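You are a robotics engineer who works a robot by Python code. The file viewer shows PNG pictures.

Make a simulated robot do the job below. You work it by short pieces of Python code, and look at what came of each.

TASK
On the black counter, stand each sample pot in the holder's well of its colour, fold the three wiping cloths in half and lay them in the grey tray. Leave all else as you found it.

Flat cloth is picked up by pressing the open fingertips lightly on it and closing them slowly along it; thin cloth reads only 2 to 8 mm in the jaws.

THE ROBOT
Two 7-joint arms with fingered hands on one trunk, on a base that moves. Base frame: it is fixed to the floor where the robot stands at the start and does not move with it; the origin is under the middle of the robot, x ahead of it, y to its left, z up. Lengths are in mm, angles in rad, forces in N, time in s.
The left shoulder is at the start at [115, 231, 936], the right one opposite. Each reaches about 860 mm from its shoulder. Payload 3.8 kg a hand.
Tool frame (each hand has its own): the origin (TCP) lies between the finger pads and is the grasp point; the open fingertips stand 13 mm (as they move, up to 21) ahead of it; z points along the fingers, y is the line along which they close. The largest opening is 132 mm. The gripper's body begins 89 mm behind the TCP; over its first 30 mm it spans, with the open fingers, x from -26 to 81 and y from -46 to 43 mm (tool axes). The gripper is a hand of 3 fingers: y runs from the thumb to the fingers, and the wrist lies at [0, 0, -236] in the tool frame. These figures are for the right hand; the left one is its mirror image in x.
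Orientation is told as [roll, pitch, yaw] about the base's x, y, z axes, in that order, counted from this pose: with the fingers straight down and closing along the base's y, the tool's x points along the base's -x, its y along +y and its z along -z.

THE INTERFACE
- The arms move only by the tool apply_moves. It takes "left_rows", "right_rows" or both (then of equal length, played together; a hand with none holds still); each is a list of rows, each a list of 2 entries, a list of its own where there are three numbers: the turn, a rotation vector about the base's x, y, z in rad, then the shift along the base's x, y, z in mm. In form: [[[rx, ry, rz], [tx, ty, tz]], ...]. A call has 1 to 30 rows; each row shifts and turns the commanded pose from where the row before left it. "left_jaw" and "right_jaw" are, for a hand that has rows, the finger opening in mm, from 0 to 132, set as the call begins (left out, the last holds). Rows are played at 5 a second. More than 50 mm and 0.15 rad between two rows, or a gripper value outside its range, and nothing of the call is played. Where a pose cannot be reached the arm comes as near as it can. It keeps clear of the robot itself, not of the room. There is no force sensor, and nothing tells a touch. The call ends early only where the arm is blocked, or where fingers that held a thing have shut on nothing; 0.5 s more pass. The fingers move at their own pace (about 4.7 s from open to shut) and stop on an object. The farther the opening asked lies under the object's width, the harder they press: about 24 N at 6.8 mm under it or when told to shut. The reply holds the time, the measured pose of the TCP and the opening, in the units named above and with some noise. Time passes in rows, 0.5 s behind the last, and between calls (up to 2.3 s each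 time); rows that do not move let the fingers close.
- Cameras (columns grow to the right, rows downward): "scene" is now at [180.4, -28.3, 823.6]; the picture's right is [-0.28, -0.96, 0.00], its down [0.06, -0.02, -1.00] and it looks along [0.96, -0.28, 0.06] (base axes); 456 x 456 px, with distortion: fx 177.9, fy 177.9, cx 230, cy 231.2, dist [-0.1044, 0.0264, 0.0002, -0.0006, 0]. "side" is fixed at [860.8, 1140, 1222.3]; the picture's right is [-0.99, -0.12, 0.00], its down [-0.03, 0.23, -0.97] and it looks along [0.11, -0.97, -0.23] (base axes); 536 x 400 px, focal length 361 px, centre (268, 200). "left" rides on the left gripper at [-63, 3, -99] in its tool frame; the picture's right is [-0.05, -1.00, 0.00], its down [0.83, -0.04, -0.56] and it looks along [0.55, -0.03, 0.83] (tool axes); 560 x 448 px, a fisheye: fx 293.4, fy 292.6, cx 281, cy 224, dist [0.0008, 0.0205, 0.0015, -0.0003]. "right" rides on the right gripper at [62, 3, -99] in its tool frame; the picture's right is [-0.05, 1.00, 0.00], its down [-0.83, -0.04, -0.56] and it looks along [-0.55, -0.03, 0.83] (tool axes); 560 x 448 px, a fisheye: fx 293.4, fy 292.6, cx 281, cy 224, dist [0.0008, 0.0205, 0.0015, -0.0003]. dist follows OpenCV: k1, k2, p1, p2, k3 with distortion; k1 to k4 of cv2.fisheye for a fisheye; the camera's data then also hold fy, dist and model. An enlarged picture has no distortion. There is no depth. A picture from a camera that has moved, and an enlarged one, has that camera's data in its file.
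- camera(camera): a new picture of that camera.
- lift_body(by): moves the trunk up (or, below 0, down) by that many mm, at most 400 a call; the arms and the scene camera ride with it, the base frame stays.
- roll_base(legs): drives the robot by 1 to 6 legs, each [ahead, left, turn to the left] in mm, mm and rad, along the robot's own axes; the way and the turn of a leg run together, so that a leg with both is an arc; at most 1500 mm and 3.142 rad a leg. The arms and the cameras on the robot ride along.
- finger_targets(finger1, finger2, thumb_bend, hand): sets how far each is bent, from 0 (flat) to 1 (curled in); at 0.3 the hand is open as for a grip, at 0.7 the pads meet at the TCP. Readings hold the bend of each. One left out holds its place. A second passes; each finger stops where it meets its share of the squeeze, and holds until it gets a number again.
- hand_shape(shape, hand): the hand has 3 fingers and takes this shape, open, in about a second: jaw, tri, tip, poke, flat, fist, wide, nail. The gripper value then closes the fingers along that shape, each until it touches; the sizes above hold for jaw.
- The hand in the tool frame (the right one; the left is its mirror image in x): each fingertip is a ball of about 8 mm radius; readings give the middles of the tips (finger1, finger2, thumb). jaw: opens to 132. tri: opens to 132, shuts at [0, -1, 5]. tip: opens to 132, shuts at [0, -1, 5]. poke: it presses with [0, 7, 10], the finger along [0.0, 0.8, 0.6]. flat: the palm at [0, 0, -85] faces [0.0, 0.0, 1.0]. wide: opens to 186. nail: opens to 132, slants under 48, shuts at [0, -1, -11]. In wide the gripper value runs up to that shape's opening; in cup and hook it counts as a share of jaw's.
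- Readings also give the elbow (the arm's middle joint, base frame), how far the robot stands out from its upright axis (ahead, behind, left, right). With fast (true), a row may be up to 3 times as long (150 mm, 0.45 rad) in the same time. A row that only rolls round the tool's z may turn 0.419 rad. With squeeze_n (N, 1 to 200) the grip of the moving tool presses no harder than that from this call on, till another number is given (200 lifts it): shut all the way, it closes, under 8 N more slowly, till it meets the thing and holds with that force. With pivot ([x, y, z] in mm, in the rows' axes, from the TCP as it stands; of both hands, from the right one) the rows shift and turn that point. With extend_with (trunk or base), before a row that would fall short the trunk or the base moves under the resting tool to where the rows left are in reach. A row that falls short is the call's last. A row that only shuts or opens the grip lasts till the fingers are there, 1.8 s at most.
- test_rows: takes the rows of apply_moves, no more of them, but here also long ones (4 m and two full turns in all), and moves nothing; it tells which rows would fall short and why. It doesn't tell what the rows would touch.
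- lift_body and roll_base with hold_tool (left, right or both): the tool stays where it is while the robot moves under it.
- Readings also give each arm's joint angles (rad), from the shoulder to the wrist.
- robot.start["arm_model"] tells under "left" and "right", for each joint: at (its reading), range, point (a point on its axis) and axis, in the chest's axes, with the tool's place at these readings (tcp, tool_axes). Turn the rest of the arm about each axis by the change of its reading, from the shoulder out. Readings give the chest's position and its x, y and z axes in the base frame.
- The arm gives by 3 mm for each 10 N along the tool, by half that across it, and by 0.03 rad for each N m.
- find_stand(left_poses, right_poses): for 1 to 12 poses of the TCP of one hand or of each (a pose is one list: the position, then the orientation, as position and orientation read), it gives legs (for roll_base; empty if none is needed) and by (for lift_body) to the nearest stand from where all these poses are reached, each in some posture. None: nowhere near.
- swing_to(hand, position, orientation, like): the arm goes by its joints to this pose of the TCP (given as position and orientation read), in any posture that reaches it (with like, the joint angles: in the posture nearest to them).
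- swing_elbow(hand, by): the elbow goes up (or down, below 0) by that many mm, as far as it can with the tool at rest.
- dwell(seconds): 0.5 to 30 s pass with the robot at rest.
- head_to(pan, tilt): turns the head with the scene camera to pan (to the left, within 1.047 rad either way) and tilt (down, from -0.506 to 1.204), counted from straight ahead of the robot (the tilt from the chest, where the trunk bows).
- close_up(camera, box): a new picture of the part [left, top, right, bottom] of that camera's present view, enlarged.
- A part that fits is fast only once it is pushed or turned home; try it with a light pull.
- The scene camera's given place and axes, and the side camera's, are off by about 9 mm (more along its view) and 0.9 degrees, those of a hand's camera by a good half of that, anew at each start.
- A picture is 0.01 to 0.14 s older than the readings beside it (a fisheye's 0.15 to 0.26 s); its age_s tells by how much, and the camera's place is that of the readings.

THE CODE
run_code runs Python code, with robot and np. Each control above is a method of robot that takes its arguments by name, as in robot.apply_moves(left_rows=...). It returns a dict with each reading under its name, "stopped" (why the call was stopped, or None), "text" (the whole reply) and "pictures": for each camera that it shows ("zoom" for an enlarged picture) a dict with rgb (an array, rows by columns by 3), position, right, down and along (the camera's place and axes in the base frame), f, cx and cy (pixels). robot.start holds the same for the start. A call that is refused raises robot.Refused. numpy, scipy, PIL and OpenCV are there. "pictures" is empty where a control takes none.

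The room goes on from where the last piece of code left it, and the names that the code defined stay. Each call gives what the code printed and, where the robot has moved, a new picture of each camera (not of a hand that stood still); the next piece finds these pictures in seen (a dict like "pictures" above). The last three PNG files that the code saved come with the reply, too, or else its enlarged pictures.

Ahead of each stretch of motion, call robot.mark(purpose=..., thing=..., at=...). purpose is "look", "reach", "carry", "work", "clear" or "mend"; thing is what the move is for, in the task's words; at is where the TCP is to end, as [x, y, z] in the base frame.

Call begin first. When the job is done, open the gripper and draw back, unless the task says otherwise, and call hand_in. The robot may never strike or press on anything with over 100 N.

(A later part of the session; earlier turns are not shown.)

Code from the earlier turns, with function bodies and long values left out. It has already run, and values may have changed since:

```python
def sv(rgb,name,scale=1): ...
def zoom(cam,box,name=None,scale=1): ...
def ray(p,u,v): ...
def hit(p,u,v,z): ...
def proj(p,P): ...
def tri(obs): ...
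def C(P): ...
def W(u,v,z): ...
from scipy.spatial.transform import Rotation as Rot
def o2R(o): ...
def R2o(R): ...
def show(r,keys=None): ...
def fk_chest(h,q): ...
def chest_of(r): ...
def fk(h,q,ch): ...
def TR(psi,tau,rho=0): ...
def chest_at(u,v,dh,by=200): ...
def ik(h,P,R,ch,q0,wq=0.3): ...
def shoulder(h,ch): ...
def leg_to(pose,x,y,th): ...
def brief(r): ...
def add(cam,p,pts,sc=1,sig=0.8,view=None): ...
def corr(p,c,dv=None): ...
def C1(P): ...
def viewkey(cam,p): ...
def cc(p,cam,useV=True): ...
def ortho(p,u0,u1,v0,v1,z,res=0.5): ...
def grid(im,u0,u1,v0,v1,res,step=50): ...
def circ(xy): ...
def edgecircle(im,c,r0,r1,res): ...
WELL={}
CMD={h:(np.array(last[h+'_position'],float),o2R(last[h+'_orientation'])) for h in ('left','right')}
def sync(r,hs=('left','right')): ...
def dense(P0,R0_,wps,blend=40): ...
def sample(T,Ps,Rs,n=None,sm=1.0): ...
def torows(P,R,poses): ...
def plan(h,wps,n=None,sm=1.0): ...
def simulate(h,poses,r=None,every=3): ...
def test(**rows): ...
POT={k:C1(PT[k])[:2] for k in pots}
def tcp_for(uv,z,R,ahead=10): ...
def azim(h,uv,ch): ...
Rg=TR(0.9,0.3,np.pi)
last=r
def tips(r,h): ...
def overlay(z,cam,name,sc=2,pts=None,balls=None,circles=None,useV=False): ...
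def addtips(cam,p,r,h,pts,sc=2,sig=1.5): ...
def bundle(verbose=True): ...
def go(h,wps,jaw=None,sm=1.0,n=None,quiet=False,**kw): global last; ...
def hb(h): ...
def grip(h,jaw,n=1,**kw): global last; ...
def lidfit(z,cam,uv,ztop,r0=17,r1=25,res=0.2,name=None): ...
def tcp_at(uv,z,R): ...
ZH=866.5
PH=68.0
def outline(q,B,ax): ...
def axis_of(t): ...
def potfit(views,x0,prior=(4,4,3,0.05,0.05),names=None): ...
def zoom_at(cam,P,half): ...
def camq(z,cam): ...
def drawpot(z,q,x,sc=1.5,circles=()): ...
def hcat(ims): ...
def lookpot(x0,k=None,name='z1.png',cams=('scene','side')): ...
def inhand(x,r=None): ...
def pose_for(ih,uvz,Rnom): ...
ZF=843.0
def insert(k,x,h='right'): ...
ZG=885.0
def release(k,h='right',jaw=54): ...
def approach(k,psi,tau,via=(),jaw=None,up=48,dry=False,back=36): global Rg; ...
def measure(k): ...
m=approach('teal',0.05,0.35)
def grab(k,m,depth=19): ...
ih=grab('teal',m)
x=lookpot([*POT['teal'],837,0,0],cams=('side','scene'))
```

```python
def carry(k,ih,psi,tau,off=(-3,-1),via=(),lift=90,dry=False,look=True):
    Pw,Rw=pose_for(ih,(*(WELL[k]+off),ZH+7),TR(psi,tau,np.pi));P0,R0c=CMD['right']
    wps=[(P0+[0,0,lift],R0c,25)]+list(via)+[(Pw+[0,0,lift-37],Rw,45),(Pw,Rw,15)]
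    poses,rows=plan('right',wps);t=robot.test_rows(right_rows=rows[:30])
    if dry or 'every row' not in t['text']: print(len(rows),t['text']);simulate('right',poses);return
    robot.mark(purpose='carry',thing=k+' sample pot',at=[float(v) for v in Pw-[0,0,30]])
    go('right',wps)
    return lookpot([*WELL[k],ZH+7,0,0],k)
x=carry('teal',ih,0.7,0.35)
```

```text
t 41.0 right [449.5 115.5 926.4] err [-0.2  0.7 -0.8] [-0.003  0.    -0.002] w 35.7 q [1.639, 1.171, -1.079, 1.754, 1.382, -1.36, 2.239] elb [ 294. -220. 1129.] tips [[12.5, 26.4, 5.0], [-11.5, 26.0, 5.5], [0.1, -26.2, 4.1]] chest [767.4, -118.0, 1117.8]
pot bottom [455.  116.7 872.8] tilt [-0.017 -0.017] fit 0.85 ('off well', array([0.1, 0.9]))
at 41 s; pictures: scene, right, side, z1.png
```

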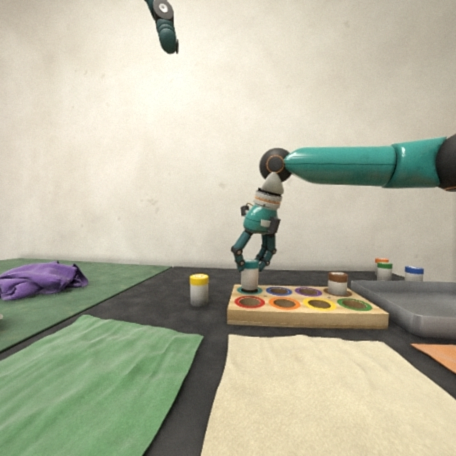

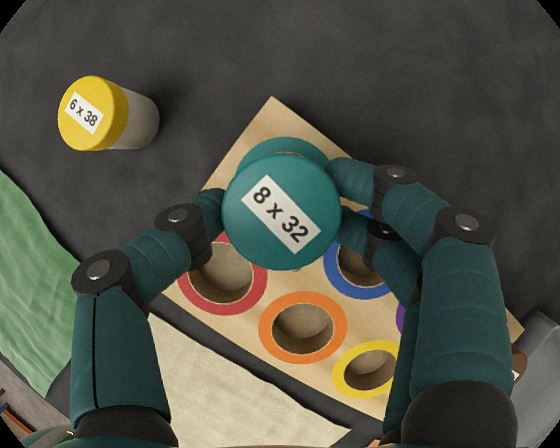

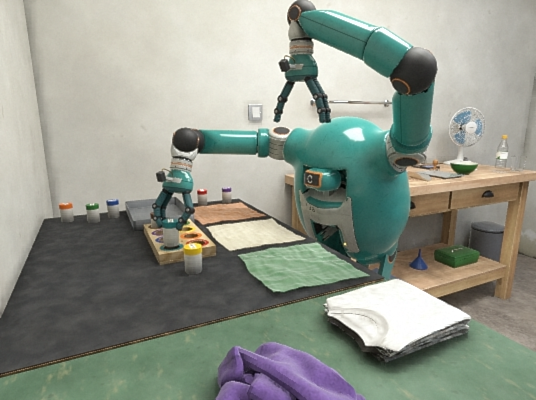

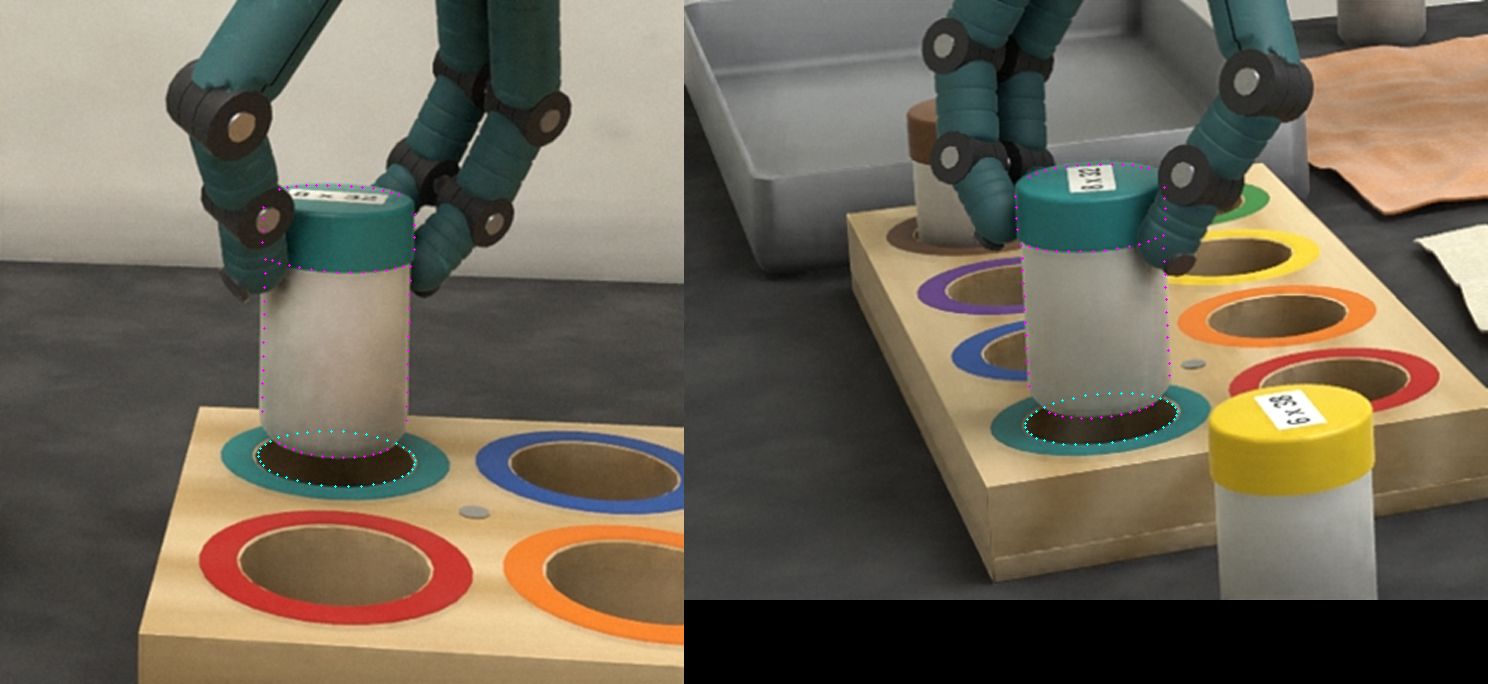

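```python
def seat(k,x):
    insert(k,x)
    x2=lookpot([*WELL[k],ZF,0,0],k,name='z2.png')
    e=np.array(last['right_position'])-CMD['right'][0]
    ok=abs(e[2])<1.5 and x2[2]<ZF+3
    print('seated',ok);return ok
for k in ('blue','green','orange'): POT[k]=POT[k]+[-5.4,-2]
if seat('teal',x):
    release('teal',jaw=57)
    m=approach('blue',-0.1,0.45,up=55)
```

```text
t 42.5 right [450.1 114.1 897.6] err [ 0.5  0.2 -0.1] [-0.001 -0.001 -0.002] w 35.7 q [1.587, 1.159, -1.093, 1.758, 1.335, -1.312, 2.246] elb [ 293. -222. 1115.] tips [[12.5, 26.4, 5.0], [-11.5, 26.0, 5.5], [0.1, -26.2, 4.1]] chest [767.4, -118.1, 1117.8]
pot bottom [456.1 115.  844.4] tilt [-0.028  0.001] fit 0.93 ('off well', array([ 1.3, -0.8]))
seated True
t 43.7 right [449.8 114.1 897.3] err [ 0.2  0.1 -0.4] [-0.003  0.    -0.001] w 55.5 q [1.587, 1.159, -1.093, 1.758, 1.335, -1.312, 2.246] elb [ 293. -222. 1115.] tips [[11.5, 35.8, 4.7], [-12.6, 35.9, 5.0], [-0.1, -37.7, 3.9]] chest [767.3, -118.1, 1117.8]
t 47.7 right [ 567.1 -398.5  924.8] err [ 0.4  0.3 -0.7] [0.005 0.001 0.   ] w 55.9 q [1.162, 1.824, -1.087, 1.164, 1.847, -0.939, 1.77] elb [ 170. -380. 1184.] tips [[11.5, 35.8, 4.7], [-12.6, 35.9, 5.0], [-0.1, -37.7, 3.9]] chest [767.3, -118.2, 1118.0]
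blue lid [ 566.7 -401.7] top 903.0 21.51 1.0 prior [ 568.6 -401. ]
at 48 s; pictures: scene, right, side, z2.png, z1.png
```

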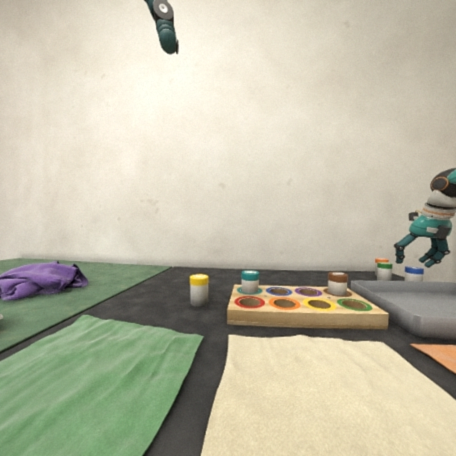

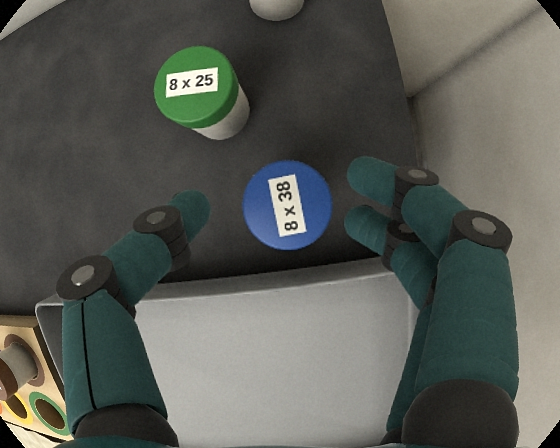

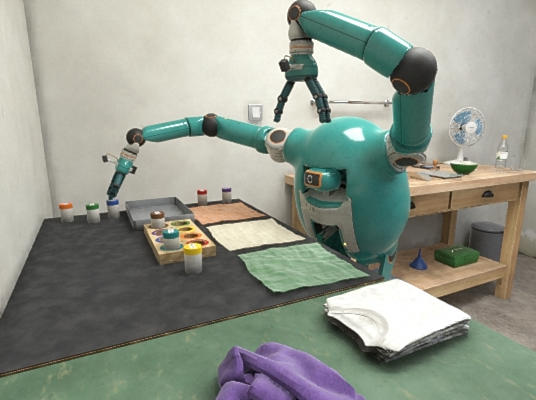

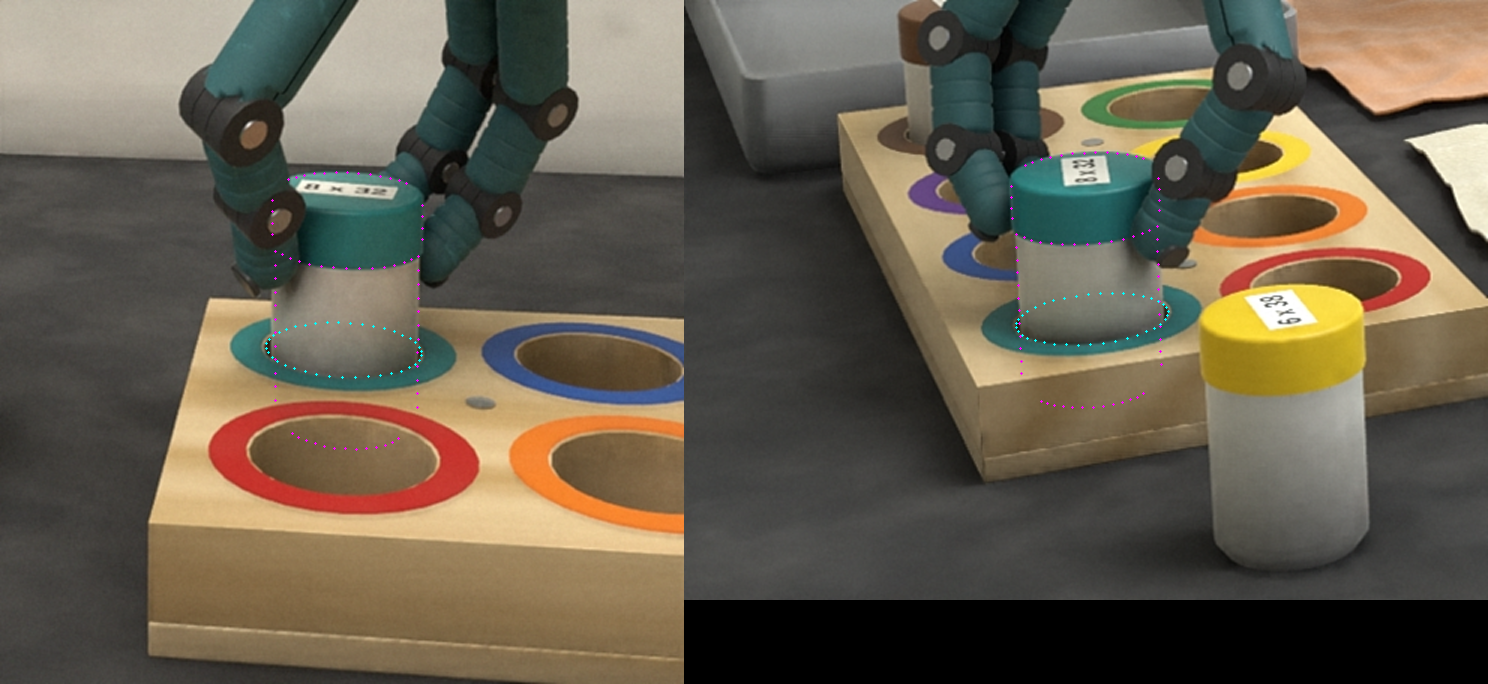

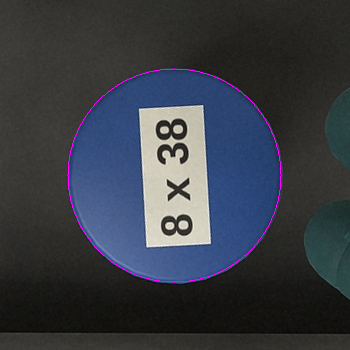

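```python
z=zoom_at('right',W(*POT['green'],904),130);print(lidfit(z,'right',POT['green'],903,r0=16,r1=26))
ih=grab('blue',m)
x=carry('blue',ih,0.7,0.45,off=(-3,-1.8))
```

```text
(array([ 634.958, -364.031]), np.float64(21.547052968712496), np.float64(0.6))
t 50.6 right [ 564.4 -399.5  887.4] err [-0.4 -0.  -1.1] [0.005 0.001 0.   ] w 36.5 q [1.098, 1.799, -1.114, 1.178, 1.862, -0.843, 1.778] elb [ 172. -380. 1174.] tips [[12.0, 27.0, 5.5], [-11.7, 26.1, 5.3], [-0.3, -26.3, 3.0]] chest [767.3, -118.2, 1118.0]
lid moved [-0.3  1.4] 21.97 0.99
t 55.0 right [450.3  41.7 926. ] err [0.7 0.5 0. ] [ 0.001  0.001 -0.006] w 36.5 q [1.487, 1.436, -1.019, 1.927, 1.41, -1.173, 2.178] elb [ 254. -301. 1142.] tips [[12.0, 27.0, 5.5], [-11.7, 26.1, 5.3], [-0.3, -26.3, 3.0]] chest [767.1, -118.0, 1118.5]
pot bottom [453.8  45.5 875.6] tilt [ 0.031 -0.043] fit 0.8 ('off well', array([-1. ,  1.8]))
at 55 s; pictures: scene, right, side, z3.png, z1.png
```

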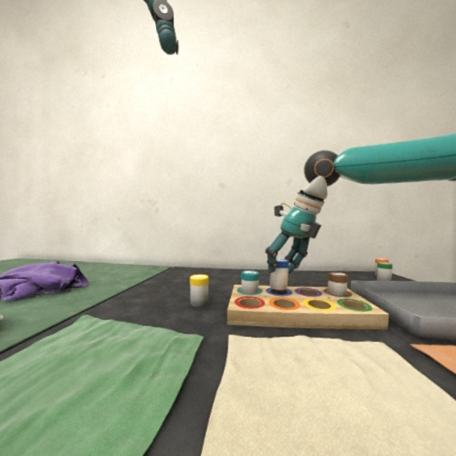

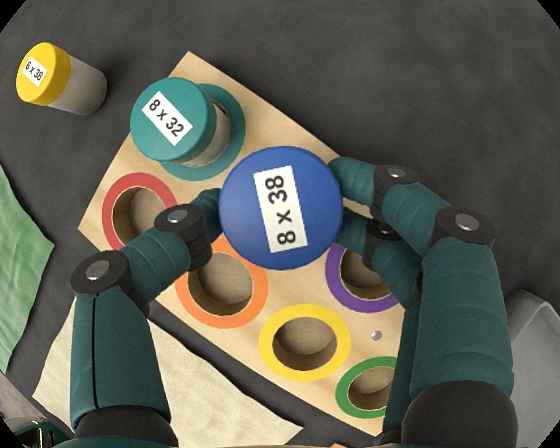

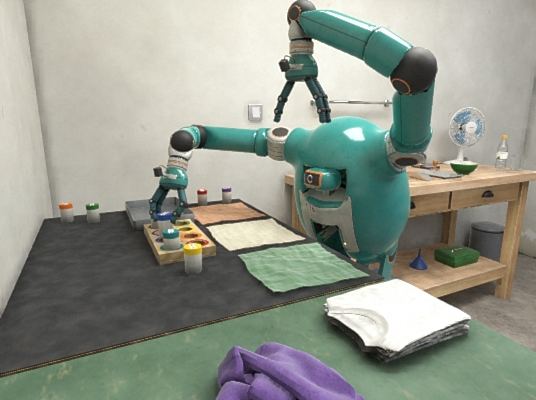

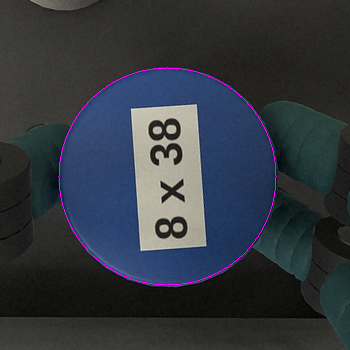

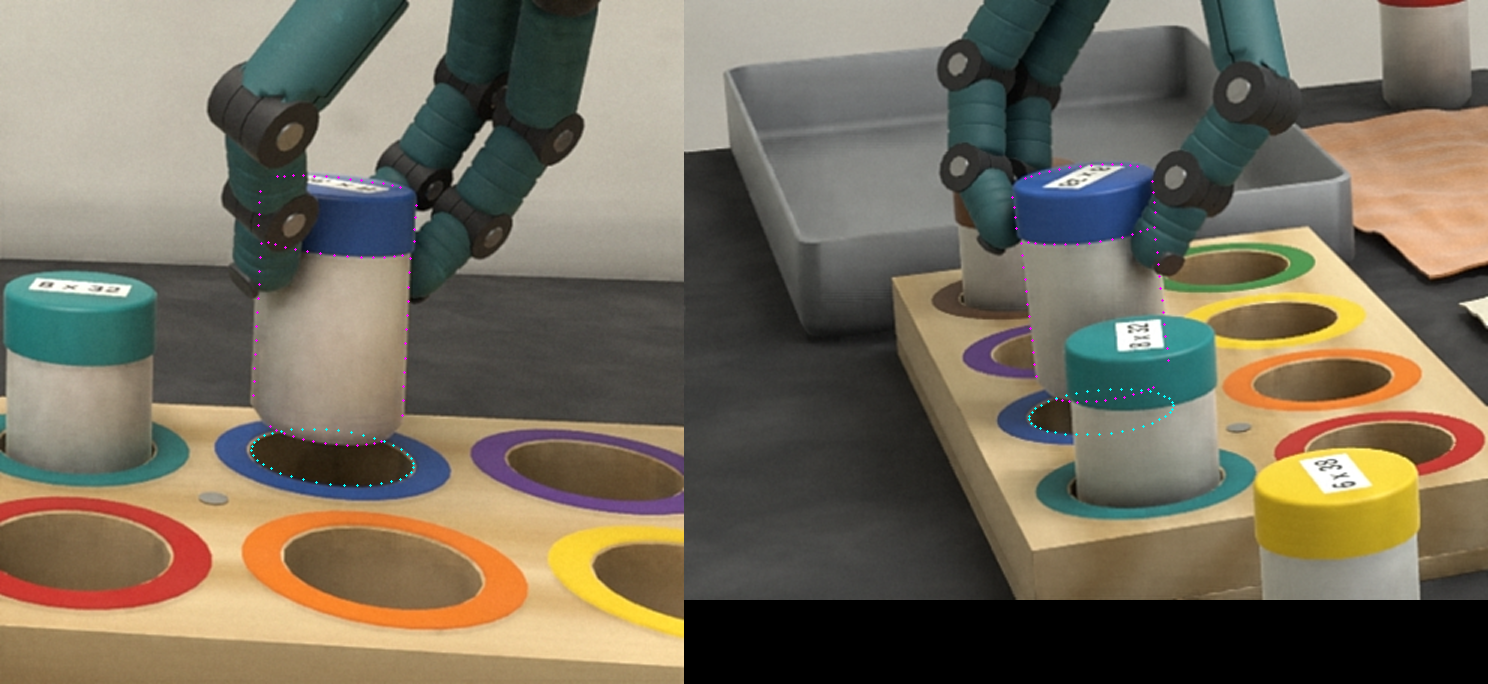

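```python
def insert(k,x,h='right'):
    P,R=CMD[h];B=W(*x[:3]);t=np.array(x[3:])-[-0.003,-0.008]
    dR=Rot.from_rotvec(np.cross(axis_of(t),[0,0,1])).as_matrix() if np.hypot(*t)>0.018 else np.eye(3)
    off=dR@(P-B);R2=dR@R
    return go(h,[(W(*WELL[k],x[2]-3)+off,R2,4),(W(*WELL[k],ZF+0.3)+off,R2,7)],sm=0.5)
POT['green']=np.array([635.5,-364.0]);POT['orange']=POT['orange']+[-4,-1.5]
if seat('blue',x):
    release('blue',jaw=56)
    m=approach('green',-0.1,0.65,up=55,back=40)
```

```text
t 56.6 right [449.9  41.2 893.7] err [1.  0.1 0. ] [ 0.003 -0.003 -0.006] w 36.5 q [1.44, 1.407, -1.051, 1.953, 1.286, -1.147, 2.232] elb [ 257. -297. 1128.] tips [[12.0, 27.0, 5.5], [-11.7, 26.1, 5.3], [-0.3, -26.3, 3.0]] chest [767.0, -118.2, 1118.5]
pot bottom [454.5  44.1 842.9] tilt [ 0.019 -0.019] fit 0.8 ('off well', array([-0.3,  0.4]))
seated True
t 57.7 right [449.7  41.4 893.7] err [0.8 0.3 0. ] [ 0.002 -0.001 -0.006] w 54.7 q [1.44, 1.407, -1.051, 1.953, 1.286, -1.148, 2.232] elb [ 257. -297. 1128.] tips [[11.6, 35.8, 5.0], [-12.2, 35.1, 4.8], [-0.1, -36.1, 3.9]] chest [767.1, -118.1, 1118.5]
t 61.4 right [ 633.  -361.3  928.5] err [ 0.3  0.5 -0.5] [ 0.002  0.001 -0.001] w 55.5 q [1.239, 1.707, -1.098, 1.14, 1.625, -0.771, 1.936] elb [ 196. -365. 1162.] tips [[11.6, 35.8, 5.0], [-12.2, 35.8, 5.0], [0.0, -36.9, 4.1]] chest [767.1, -118.0, 1117.8]
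green lid [ 636.2 -364. ] top 901.5 21.5 1.0 prior [ 635.5 -364. ]
at 61 s; pictures: scene, right, side, z2.png, z1.png
```

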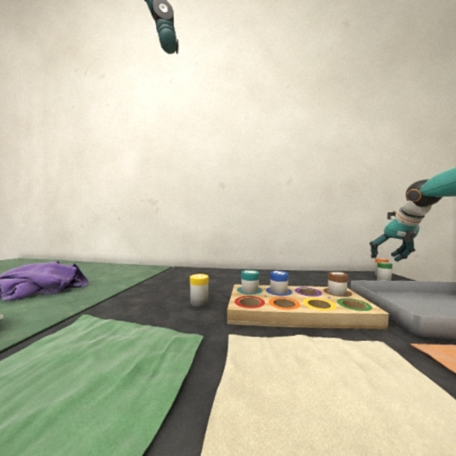

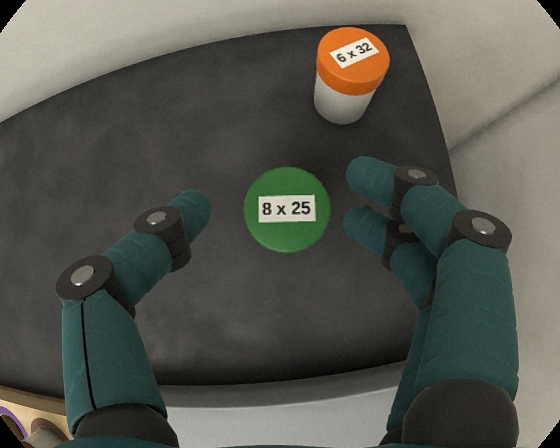

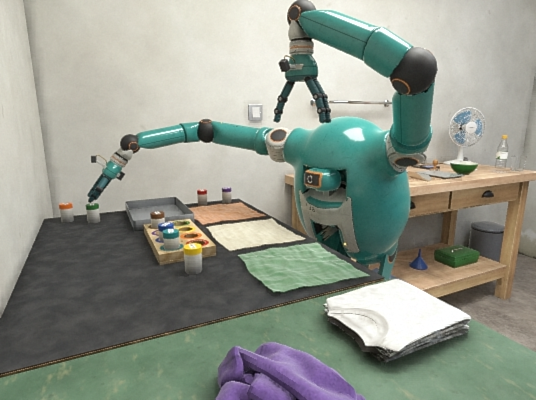

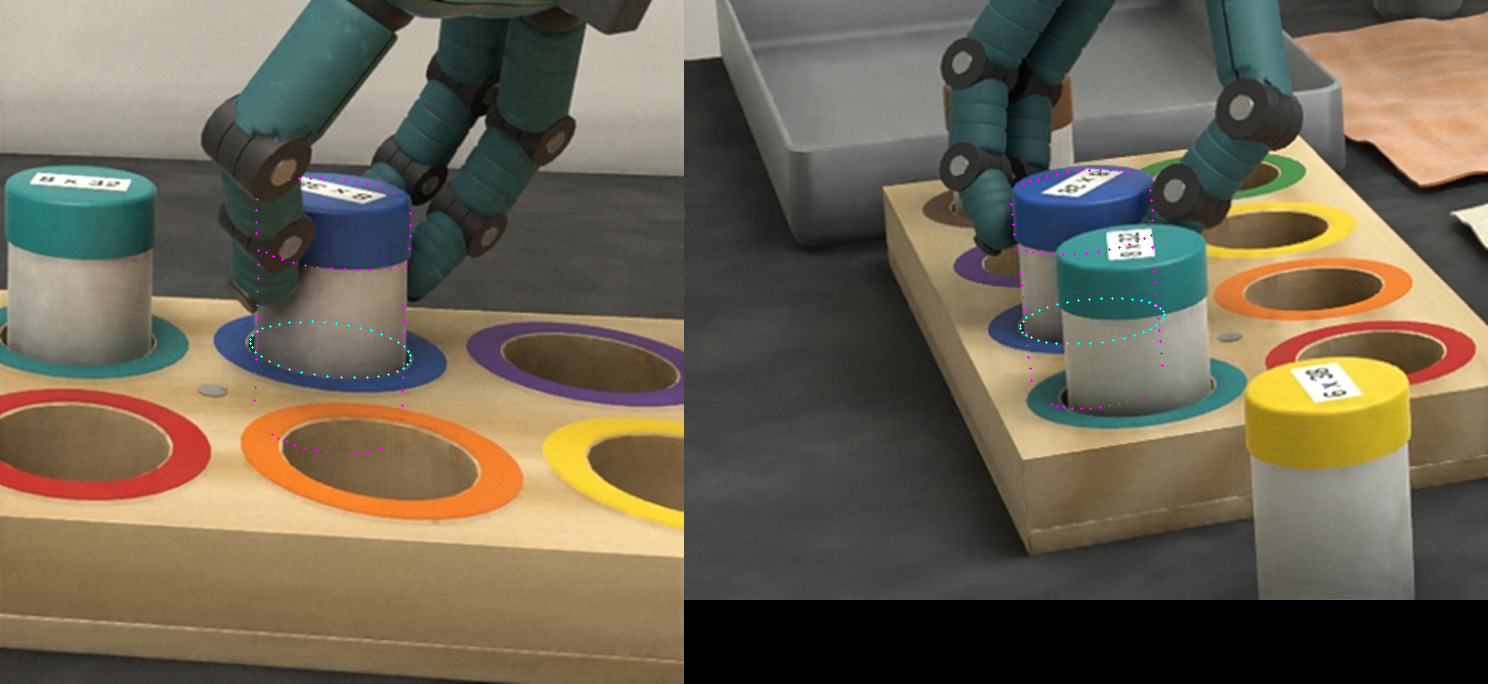

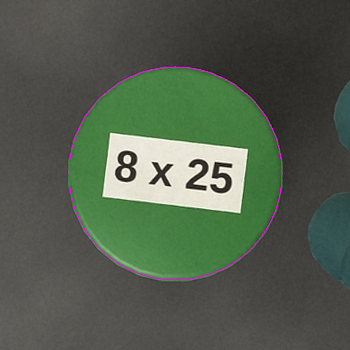

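```python
z=zoom_at('right',W(*POT['orange'],904),130);oo=lidfit(z,'right',POT['orange'],901.5,r0=16,r1=26);print(oo,POT['orange'])
ih=grab('green',m,depth=20)
x=carry('green',ih,0.7,0.65,off=(-4,-2.5))
```

```text
(array([ 722.474, -416.52 ]), np.float64(21.402493729403734), np.float64(0.8555555555555555)) [ 723.1 -417.2]
t 64.6 right [ 633.2 -361.4  885.2] err [-0.1  0.3 -0.3] [0.002 0.001 0.   ] w 36.9 q [1.169, 1.662, -1.114, 1.124, 1.613, -0.681, 1.96] elb [ 201. -362. 1145.] tips [[11.3, 26.5, 4.9], [-12.2, 26.2, 5.3], [0.0, -26.4, 3.9]] chest [767.2, -118.0, 1117.8]
lid moved [0.9 2.1] 21.91 0.98
t 68.6 right [ 375.9 -104.   924.3] err [ 0.5  0.9 -0.9] [ 0.007  0.004 -0.001] w 36.9 q [1.192, 2.154, -1.168, 2.34, 1.459, -0.417, 2.047] elb [  92. -397. 1253.] tips [[11.3, 26.5, 4.9], [-13.1, 25.3, 4.9], [0.0, -26.4, 3.9]] chest [767.2, -118.0, 1118.1]
pot bottom [380.7 -96.2 873.3] tilt [ 0.026 -0.069] fit 0.78 ('off well', array([-1.9,  4.3]))
at 69 s; pictures: scene, right, side, z3.png, z1.png
```

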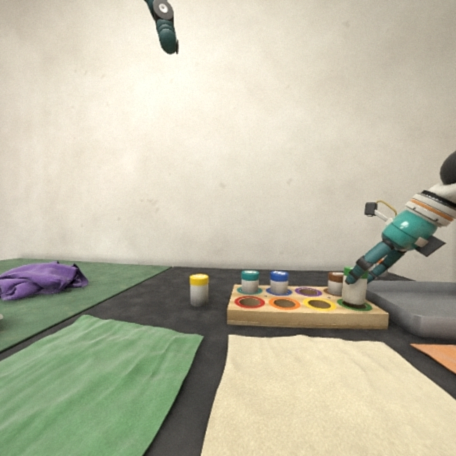

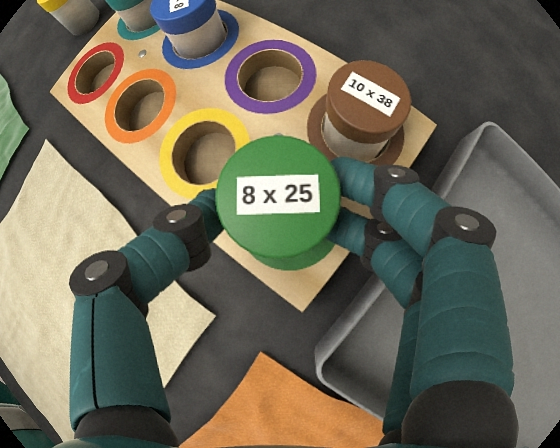

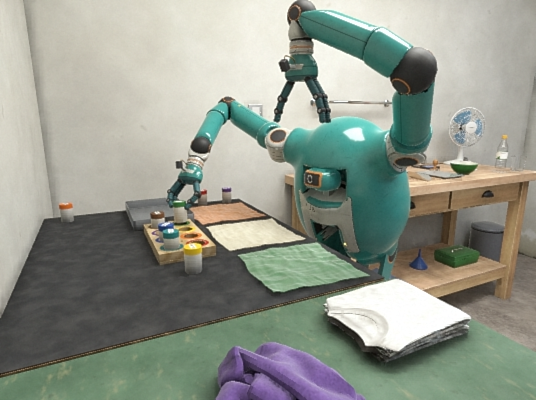

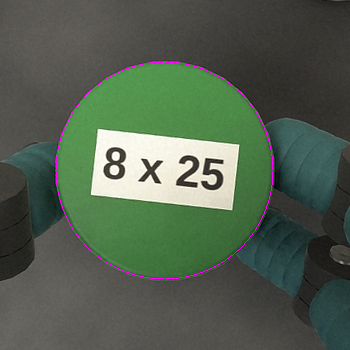

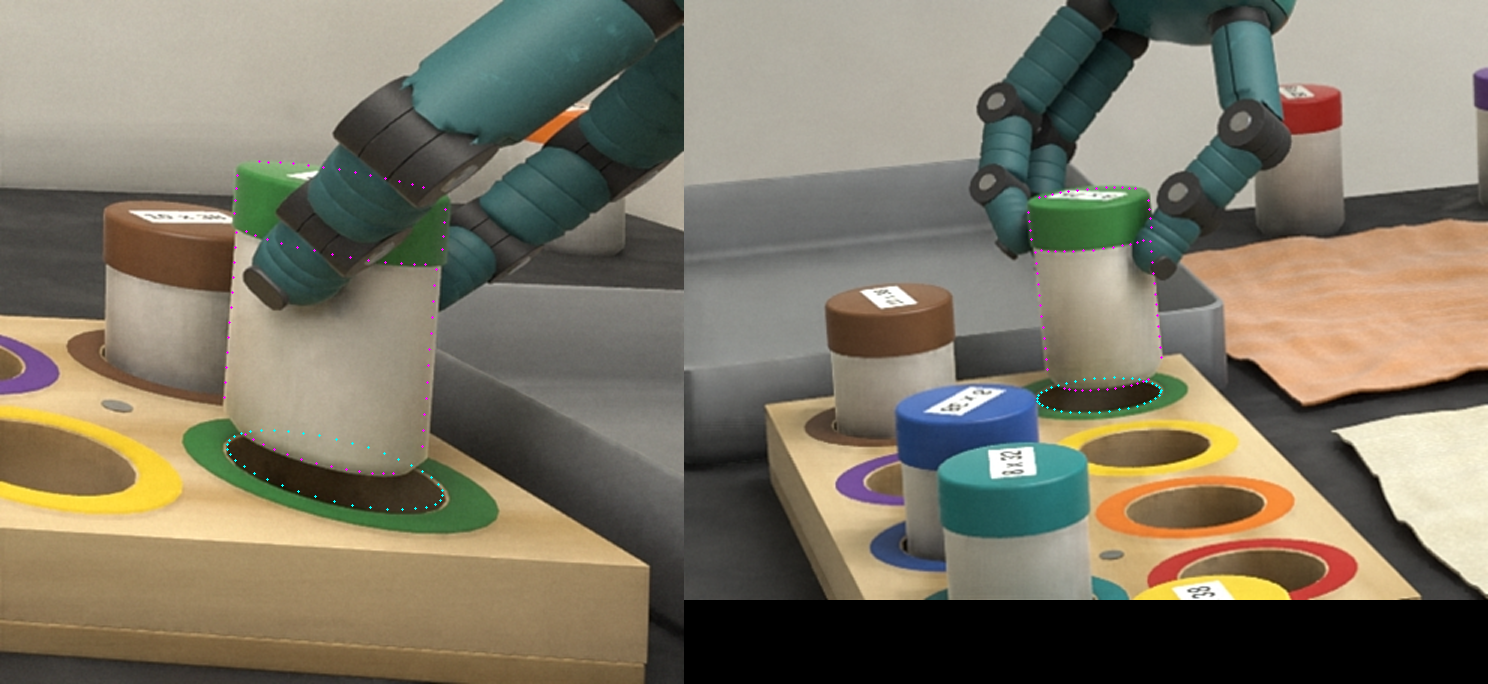

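```python
POT['orange']=np.array([722.5,-416.5])
if seat('green',x):
    release('green',jaw=56)
    MID=np.array([0,0.0,5.0]);ZG=882.
    for tau in (0.9,1.0,1.1,1.2):
        print(tau);approach('orange',-0.35,tau,up=55,back=42,dry=True)
```

```text
t 70.1 right [ 376.5 -105.1  895.1] err [ 0.8  0.9 -0.3] [ 0.003 -0.    -0.001] w 36.9 q [1.157, 2.086, -1.194, 2.361, 1.121, -0.459, 2.302] elb [ 109. -395. 1239.] tips [[11.3, 26.5, 4.9], [-13.1, 25.3, 4.9], [0.0, -26.4, 3.9]] chest [767.1, -118.1, 1118.1]
pot bottom [ 384.6 -100.8  843.7] tilt [-0.022 -0.008] fit 0.79 ('off well', array([ 2. , -0.3]))
seated True
t 71.3 right [ 376.2 -105.3  895.3] err [ 0.5  0.8 -0.1] [ 0.001  0.001 -0.001] w 55.5 q [1.157, 2.087, -1.194, 2.361, 1.121, -0.459, 2.3] elb [ 109. -395. 1239.] tips [[11.1, 35.3, 5.2], [-12.3, 35.2, 5.1], [0.4, -37.3, 3.8]] chest [767.1, -118.1, 1118.1]
0.9
17 every row is in reach
right fingertips at the last pose, as now bent (base frame): [[1781.0, -86.0, 933.0], [1767.0, -89.0, 914.0], [1757.0, -17.0, 925.0]]
0 [ 376. -106.  901.] [ 1.16  2.1  -1.18  2.37  1.16 -0.46  2.27] 0.0 [ 106. -396. 1243.]
3 [ 387. -116.  946.] [ 1.21  2.18 -1.11  2.34  1.44 -0.51  2.08] 0.0 [  84. -396. 1260.]
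6 [ 477. -197.  949.] [ 1.19  2.12 -1.16  2.07  1.36 -0.48  2.21] 0.0 [  99. -396. 1248.]
9 [ 574. -284.  949.] [ 1.19  1.96 -1.16  1.7   1.28 -0.53  2.33] 0.0 [ 140. -390. 1213.]
12 [ 671. -372.  948.] [ 1.26  1.68 -1.15  1.15  1.27 -0.61  2.3 ] 0.0 [ 202. -359. 1156.]
15 [ 719. -415.  931.] [ 1.35  1.41 -1.13  0.65  1.34 -0.6   2.1 ] 0.0 [ 251. -306. 1112.]
16 [ 719. -415.  927.] [ 1.34  1.41 -1.13  0.64  1.34 -0.59  2.11] 0.0 [ 252. -306. 1110.]
1.0
17 every row is in reach
right fingertips at the last pose, as now bent (base frame): [[1781.0, -86.0, 933.0], [1768.0, -89.0, 913.0], [1757.0, -17.0, 924.0]]
0 [ 376. -106.  901.] [ 1.16  2.1  -1.18  2.37  1.16 -0.46  2.27] 0.0 [ 106. -396. 1243.]
3 [ 387. -116.  946.] [ 1.21  2.18 -1.11  2.34  1.43 -0.51  2.09] 0.0 [  83. -396. 1260.]
6 [ 477. -197.  949.] [ 1.19  2.13 -1.18  2.09  1.27 -0.45  2.28] 0.0 [  97. -397. 1249.]
9 [ 574. -284.  948.] [ 1.19  1.97 -1.2   1.74  1.1  -0.47  2.5 ] 0.0 [ 136. -392. 1215.]
12 [ 670. -372.  947.] [ 1.24  1.71 -1.19  1.23  1.07 -0.52  2.53] 0.0 [ 195. -365. 1159.]
15 [ 719. -415.  930.] [ 1.3   1.47 -1.19  0.8   1.12 -0.49  2.41] 0.0 [ 239. -323. 1115.]
16 [ 719. -415.  927.] [ 1.29  1.47 -1.19  0.79  1.12 -0.48  2.42] 0.0 [ 240. -322. 1113.]
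1.1
17 every row is in reach
right fingertips at the last pose, as now bent (base frame): [[1780.0, -86.0, 934.0], [1769.0, -88.0, 913.0], [1757.0, -17.0, 924.0]]
0 [ 376. -106.  901.] [ 1.16  2.1  -1.18  2.37  1.16 -0.46  2.27] 0.0 [ 106. -396. 1243.]
3 [ 387. -116.  946.] [ 1.21  2.18 -1.11  2.34  1.42 -0.5   2.1 ] 0.0 [  83. -396. 1260.]
6 [ 476. -197.  949.] [ 1.21  2.14 -1.21  2.11  1.17 -0.43  2.37] 0.0 [  95. -397. 1249.]
9 [ 573. -284.  948.] [ 1.22  1.98 -1.27  1.78  0.89 -0.43  2.7 ] 0.0 [ 134. -393. 1216.]
12 [ 670. -372.  947.] [ 1.23  1.72 -1.25  1.29  0.79 -0.46  2.83] 0.0 [ 191. -368. 1161.]
15 [ 718. -415.  930.] [ 1.27  1.5  -1.25  0.89  0.8  -0.42  2.8 ] 0.0 [ 232. -331. 1116.]
16 [ 718. -415.  926.] [ 1.27  1.5  -1.25  0.89  0.79 -0.41  2.81] 0.0 [ 233. -331. 1114.]
1.2
17 every row is in reach
right fingertips at the last pose, as now bent (base frame): [[1779.0, -86.0, 935.0], [1770.0, -88.0, 913.0], [1757.0, -17.0, 924.0]]
0 [ 376. -106.  901.] [ 1.16  2.1  -1.18  2.37  1.16 -0.46  2.27] 0.0 [ 106. -396. 1243.]
3 [ 387. -116.  946.] [ 1.21  2.19 -1.12  2.35  1.41 -0.5   2.1 ] 0.0 [  83. -396. 1260.]
6 [ 476. -197.  949.] [ 1.23  2.14 -1.25  2.13  1.05 -0.41  2.46] 0.0 [  93. -398. 1248.]
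9 [ 573. -284.  948.] [ 1.27  1.99 -1.35  1.81  0.64 -0.42  2.92] 0.0 [ 132. -394. 1215.]
12 [ 670. -372.  946.] [ 0.68  1.62 -0.54  1.32  0.57 -0.54  2.82] 0.0 [ 177. -384. 1115.]
15 [ 718. -415.  929.] [ 0.9   1.39 -0.57  0.93  0.44 -0.5   2.75] 0.0 [ 216. -343. 1062.]
16 [ 718. -415.  926.] [ 0.9   1.38 -0.57  0.93  0.43 -0.49  2.76] 0.0 [ 216. -342. 1060.]
at 71 s; pictures: scene, right, side, z2.png
```

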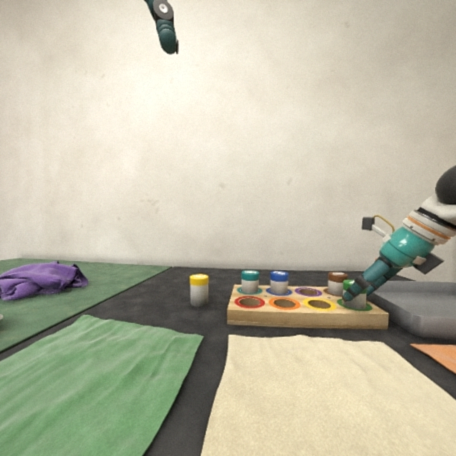

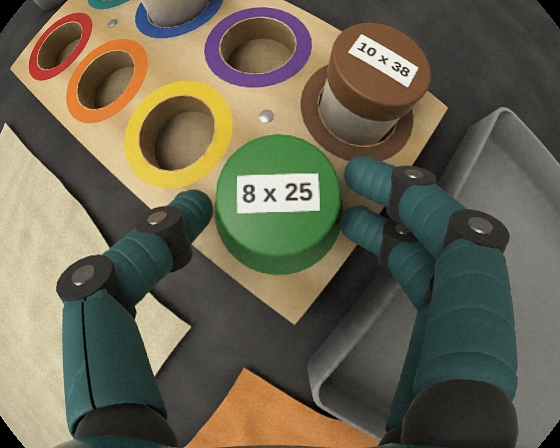

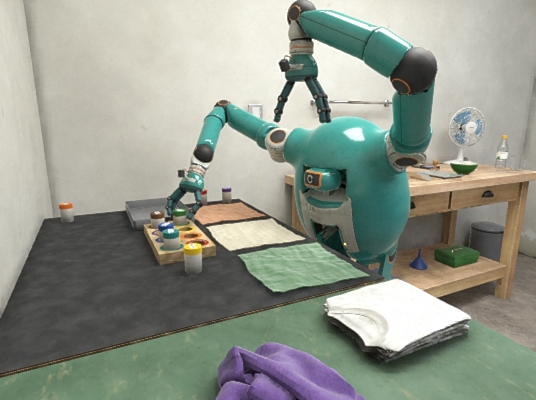

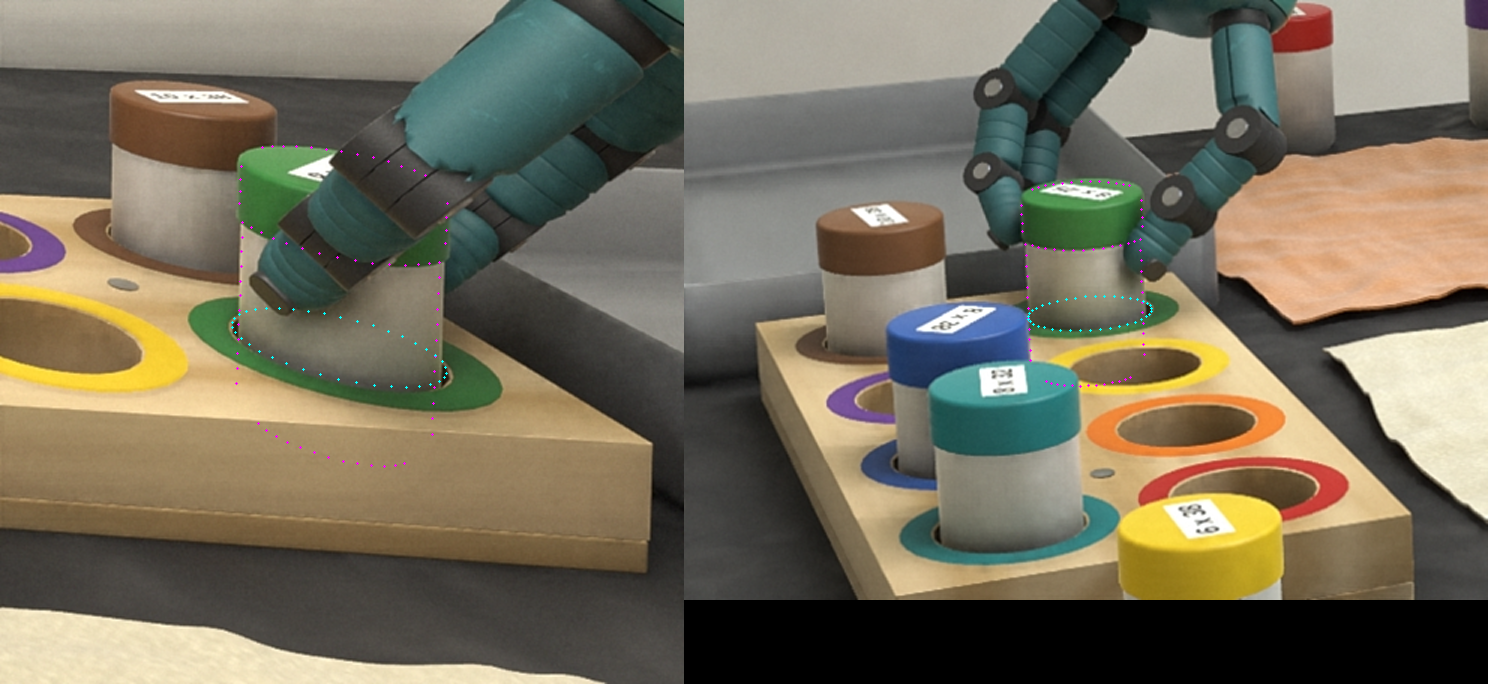

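```python
Ro=TR(-0.3,0.95,np.pi);g=tcp_at(POT['orange'],882,Ro);P0,R0c=CMD['right']
for psi in (0.7,0.9):
    Rw=TR(psi,0.95,np.pi);w=tcp_at(WELL['orange'],890,Rw)
    wps=[(P0+[0,0,55],R0c,45),(g+[0,0,60],Ro,45),(g,Ro,45),(g+[0,0,90],Ro,45),(w+[0,0,85],Rw,45),(w,Rw,45)]
    rows=torows(P0,R0c,[(a,b) for a,b,_ in wps]);test(right=rows)
    simulate('right',sample(*dense(P0,R0c,wps)),every=6)
m=approach('orange',-0.3,0.95,up=55,back=44)
```

```text
every row is in reach
right fingertips at the last pose, as now bent (base frame): [[1265.0, 140.0, 899.0], [1261.0, 127.0, 880.0], [1194.0, 154.0, 890.0]]
0 [ 376. -106.  908.] [ 1.17  2.11 -1.17  2.37  1.2  -0.47  2.24] 0.0 [ 102. -396. 1246.]
6 [ 531. -246.  948.] [ 1.18  2.05 -1.19  1.89  1.28 -0.45  2.29] 0.0 [ 118. -395. 1232.]
12 [ 713. -410.  926.] [ 1.29  1.49 -1.16  0.79  1.32 -0.5   2.18] 0.0 [ 236. -326. 1117.]
18 [ 644. -314.  976.] [ 1.25  1.82 -1.15  1.47  1.08 -0.53  2.54] 0.0 [ 173. -378. 1185.]
24 [ 486. -102.  977.] [ 1.25  1.99 -1.11  2.22  0.72 -0.58  2.89] 0.0 [ 132. -391. 1222.]
30 [380.  41. 905.] [ 1.1   1.65 -1.04  2.46  0.35 -0.82  2.98] 0.0 [ 200. -364. 1139.]
31 [380.  41. 893.] [ 1.04  1.62 -1.01  2.45  0.31 -0.82  2.98] 0.0 [ 201. -364. 1127.]
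every row is in reach
right fingertips at the last pose, as now bent (base frame): [[1265.0, 148.0, 899.0], [1264.0, 134.0, 880.0], [1193.0, 146.0, 890.0]]
0 [ 376. -106.  908.] [ 1.17  2.11 -1.17  2.37  1.2  -0.47  2.24] 0.0 [ 102. -396. 1246.]
6 [ 530. -246.  948.] [ 1.18  2.05 -1.19  1.89  1.28 -0.45  2.29] 0.0 [ 117. -395. 1232.]
12 [ 713. -410.  926.] [ 1.29  1.49 -1.16  0.79  1.32 -0.5   2.18] 0.0 [ 236. -327. 1117.]
18 [ 644. -315.  976.] [ 1.24  1.83 -1.16  1.45  1.16 -0.48  2.45] 0.0 [ 171. -379. 1186.]
24 [ 486. -103.  977.] [ 1.24  2.03 -1.14  2.16  0.86 -0.38  2.65] 0.0 [ 124. -394. 1228.]
30 [380.  40. 905.] [ 1.12  1.74 -1.09  2.37  0.44 -0.49  2.79] 0.0 [ 184. -374. 1161.]
31 [380.  40. 893.] [ 1.08  1.72 -1.09  2.36  0.38 -0.49  2.82] 0.0 [ 187. -373. 1153.]
t 75.2 right [ 718.8 -414.1  928.6] err [ 0.1  1.2 -0.3] [-0.002 -0.    -0.003] w 55.5 q [1.29, 1.449, -1.122, 0.723, 1.314, -0.511, 2.143] elb [ 242. -319. 1111.] tips [[11.1, 35.3, 5.2], [-12.7, 36.1, 4.9], [0.4, -37.3, 3.8]] chest [767.1, -118.0, 1118.4]
orange lid [ 720.7 -417.4] top 903.2 21.5 0.76 prior [ 722.5 -416.5]
at 75 s; pictures: scene, right, side, z1.png
```

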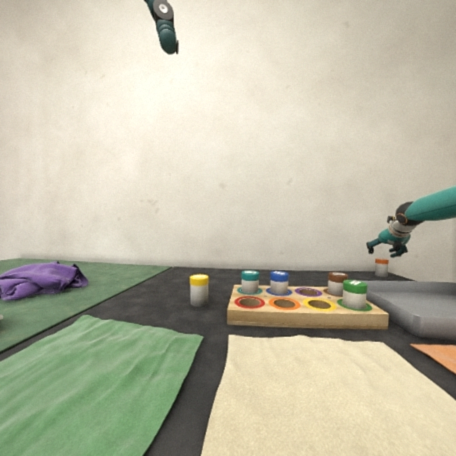

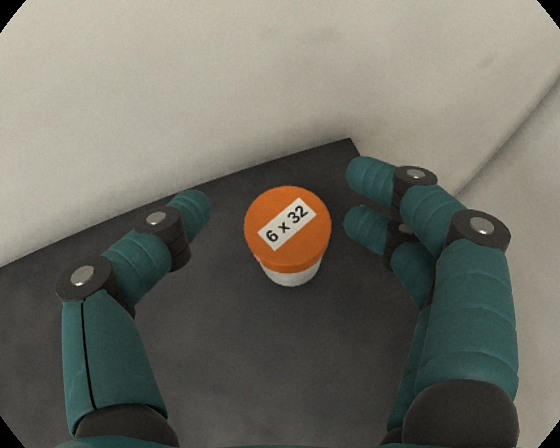

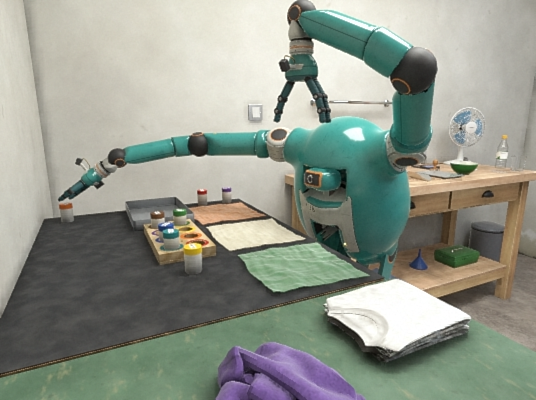

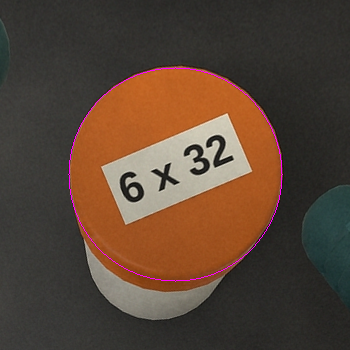

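```python
def grab(k,m,depth=19,wt=0.3):
    uv,zt=m;g=tcp_at(uv,zt-depth,Rg);P0,_=CMD['right']
    e=np.array(last['right_position'])-P0;g[:2]-=0.7*e[:2]
    go('right',[(np.r_[g[:2],P0[2]-8],Rg,8),(g,Rg,10)],sm=0.5,quiet=True)
    grip('right',0,squeeze_n=12)
    z=zoom_at('right',W(*uv,904),130);uv2,rr,ok=lidfit(z,'right',uv,zt,r0=18.5,r1=24.5,name='z3.png')
    print('lid moved',np.round(uv2-uv,1),round(rr,2),round(ok,2))
    t=wt*(uv2-uv)/PH;P,R=np.array(last['right_position']),o2R(last['right_orientation'])
    return R.T@(W(*(uv2-t*PH),zt-PH)-P),R.T@axis_of(t)
ih=grab('orange',(np.array([721.3,-417.2]),902.),depth=20)
x=carry('orange',ih,0.9,0.95,off=(-3,-2),lift=95)
```

```text
t 78.2 right [ 717.5 -415.8  884.8] err [ 0.2  1.1 -0.1] [-0.002 -0.    -0.001] w 39.1 q [1.223, 1.384, -1.114, 0.663, 1.309, -0.436, 2.154] elb [ 246. -312. 1087.] tips [[11.9, 27.3, 5.4], [-12.4, 25.9, 4.9], [0.4, -29.2, 3.8]] chest [767.2, -118.0, 1118.4]
lid moved [0.7 0.9] 21.34 0.87
t 83.1 right [377.8  38.4 924.5] err [0.3 0.7 0.2] [ 0.002 -0.001 -0.005] w 37.2 q [1.143, 1.789, -1.065, 2.402, 0.522, -0.482, 2.766] elb [ 177. -377. 1174.] tips [[11.9, 27.3, 5.4], [-11.6, 24.6, 5.0], [0.4, -29.2, 3.8]] chest [767.3, -118.0, 1117.6]
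pot bottom [384.4  45.5 872.8] tilt [-0.005 -0.013] fit 0.77 ('off well', array([1.8, 1.8]))
at 83 s; pictures: scene, right, side, z3.png, z1.png
```

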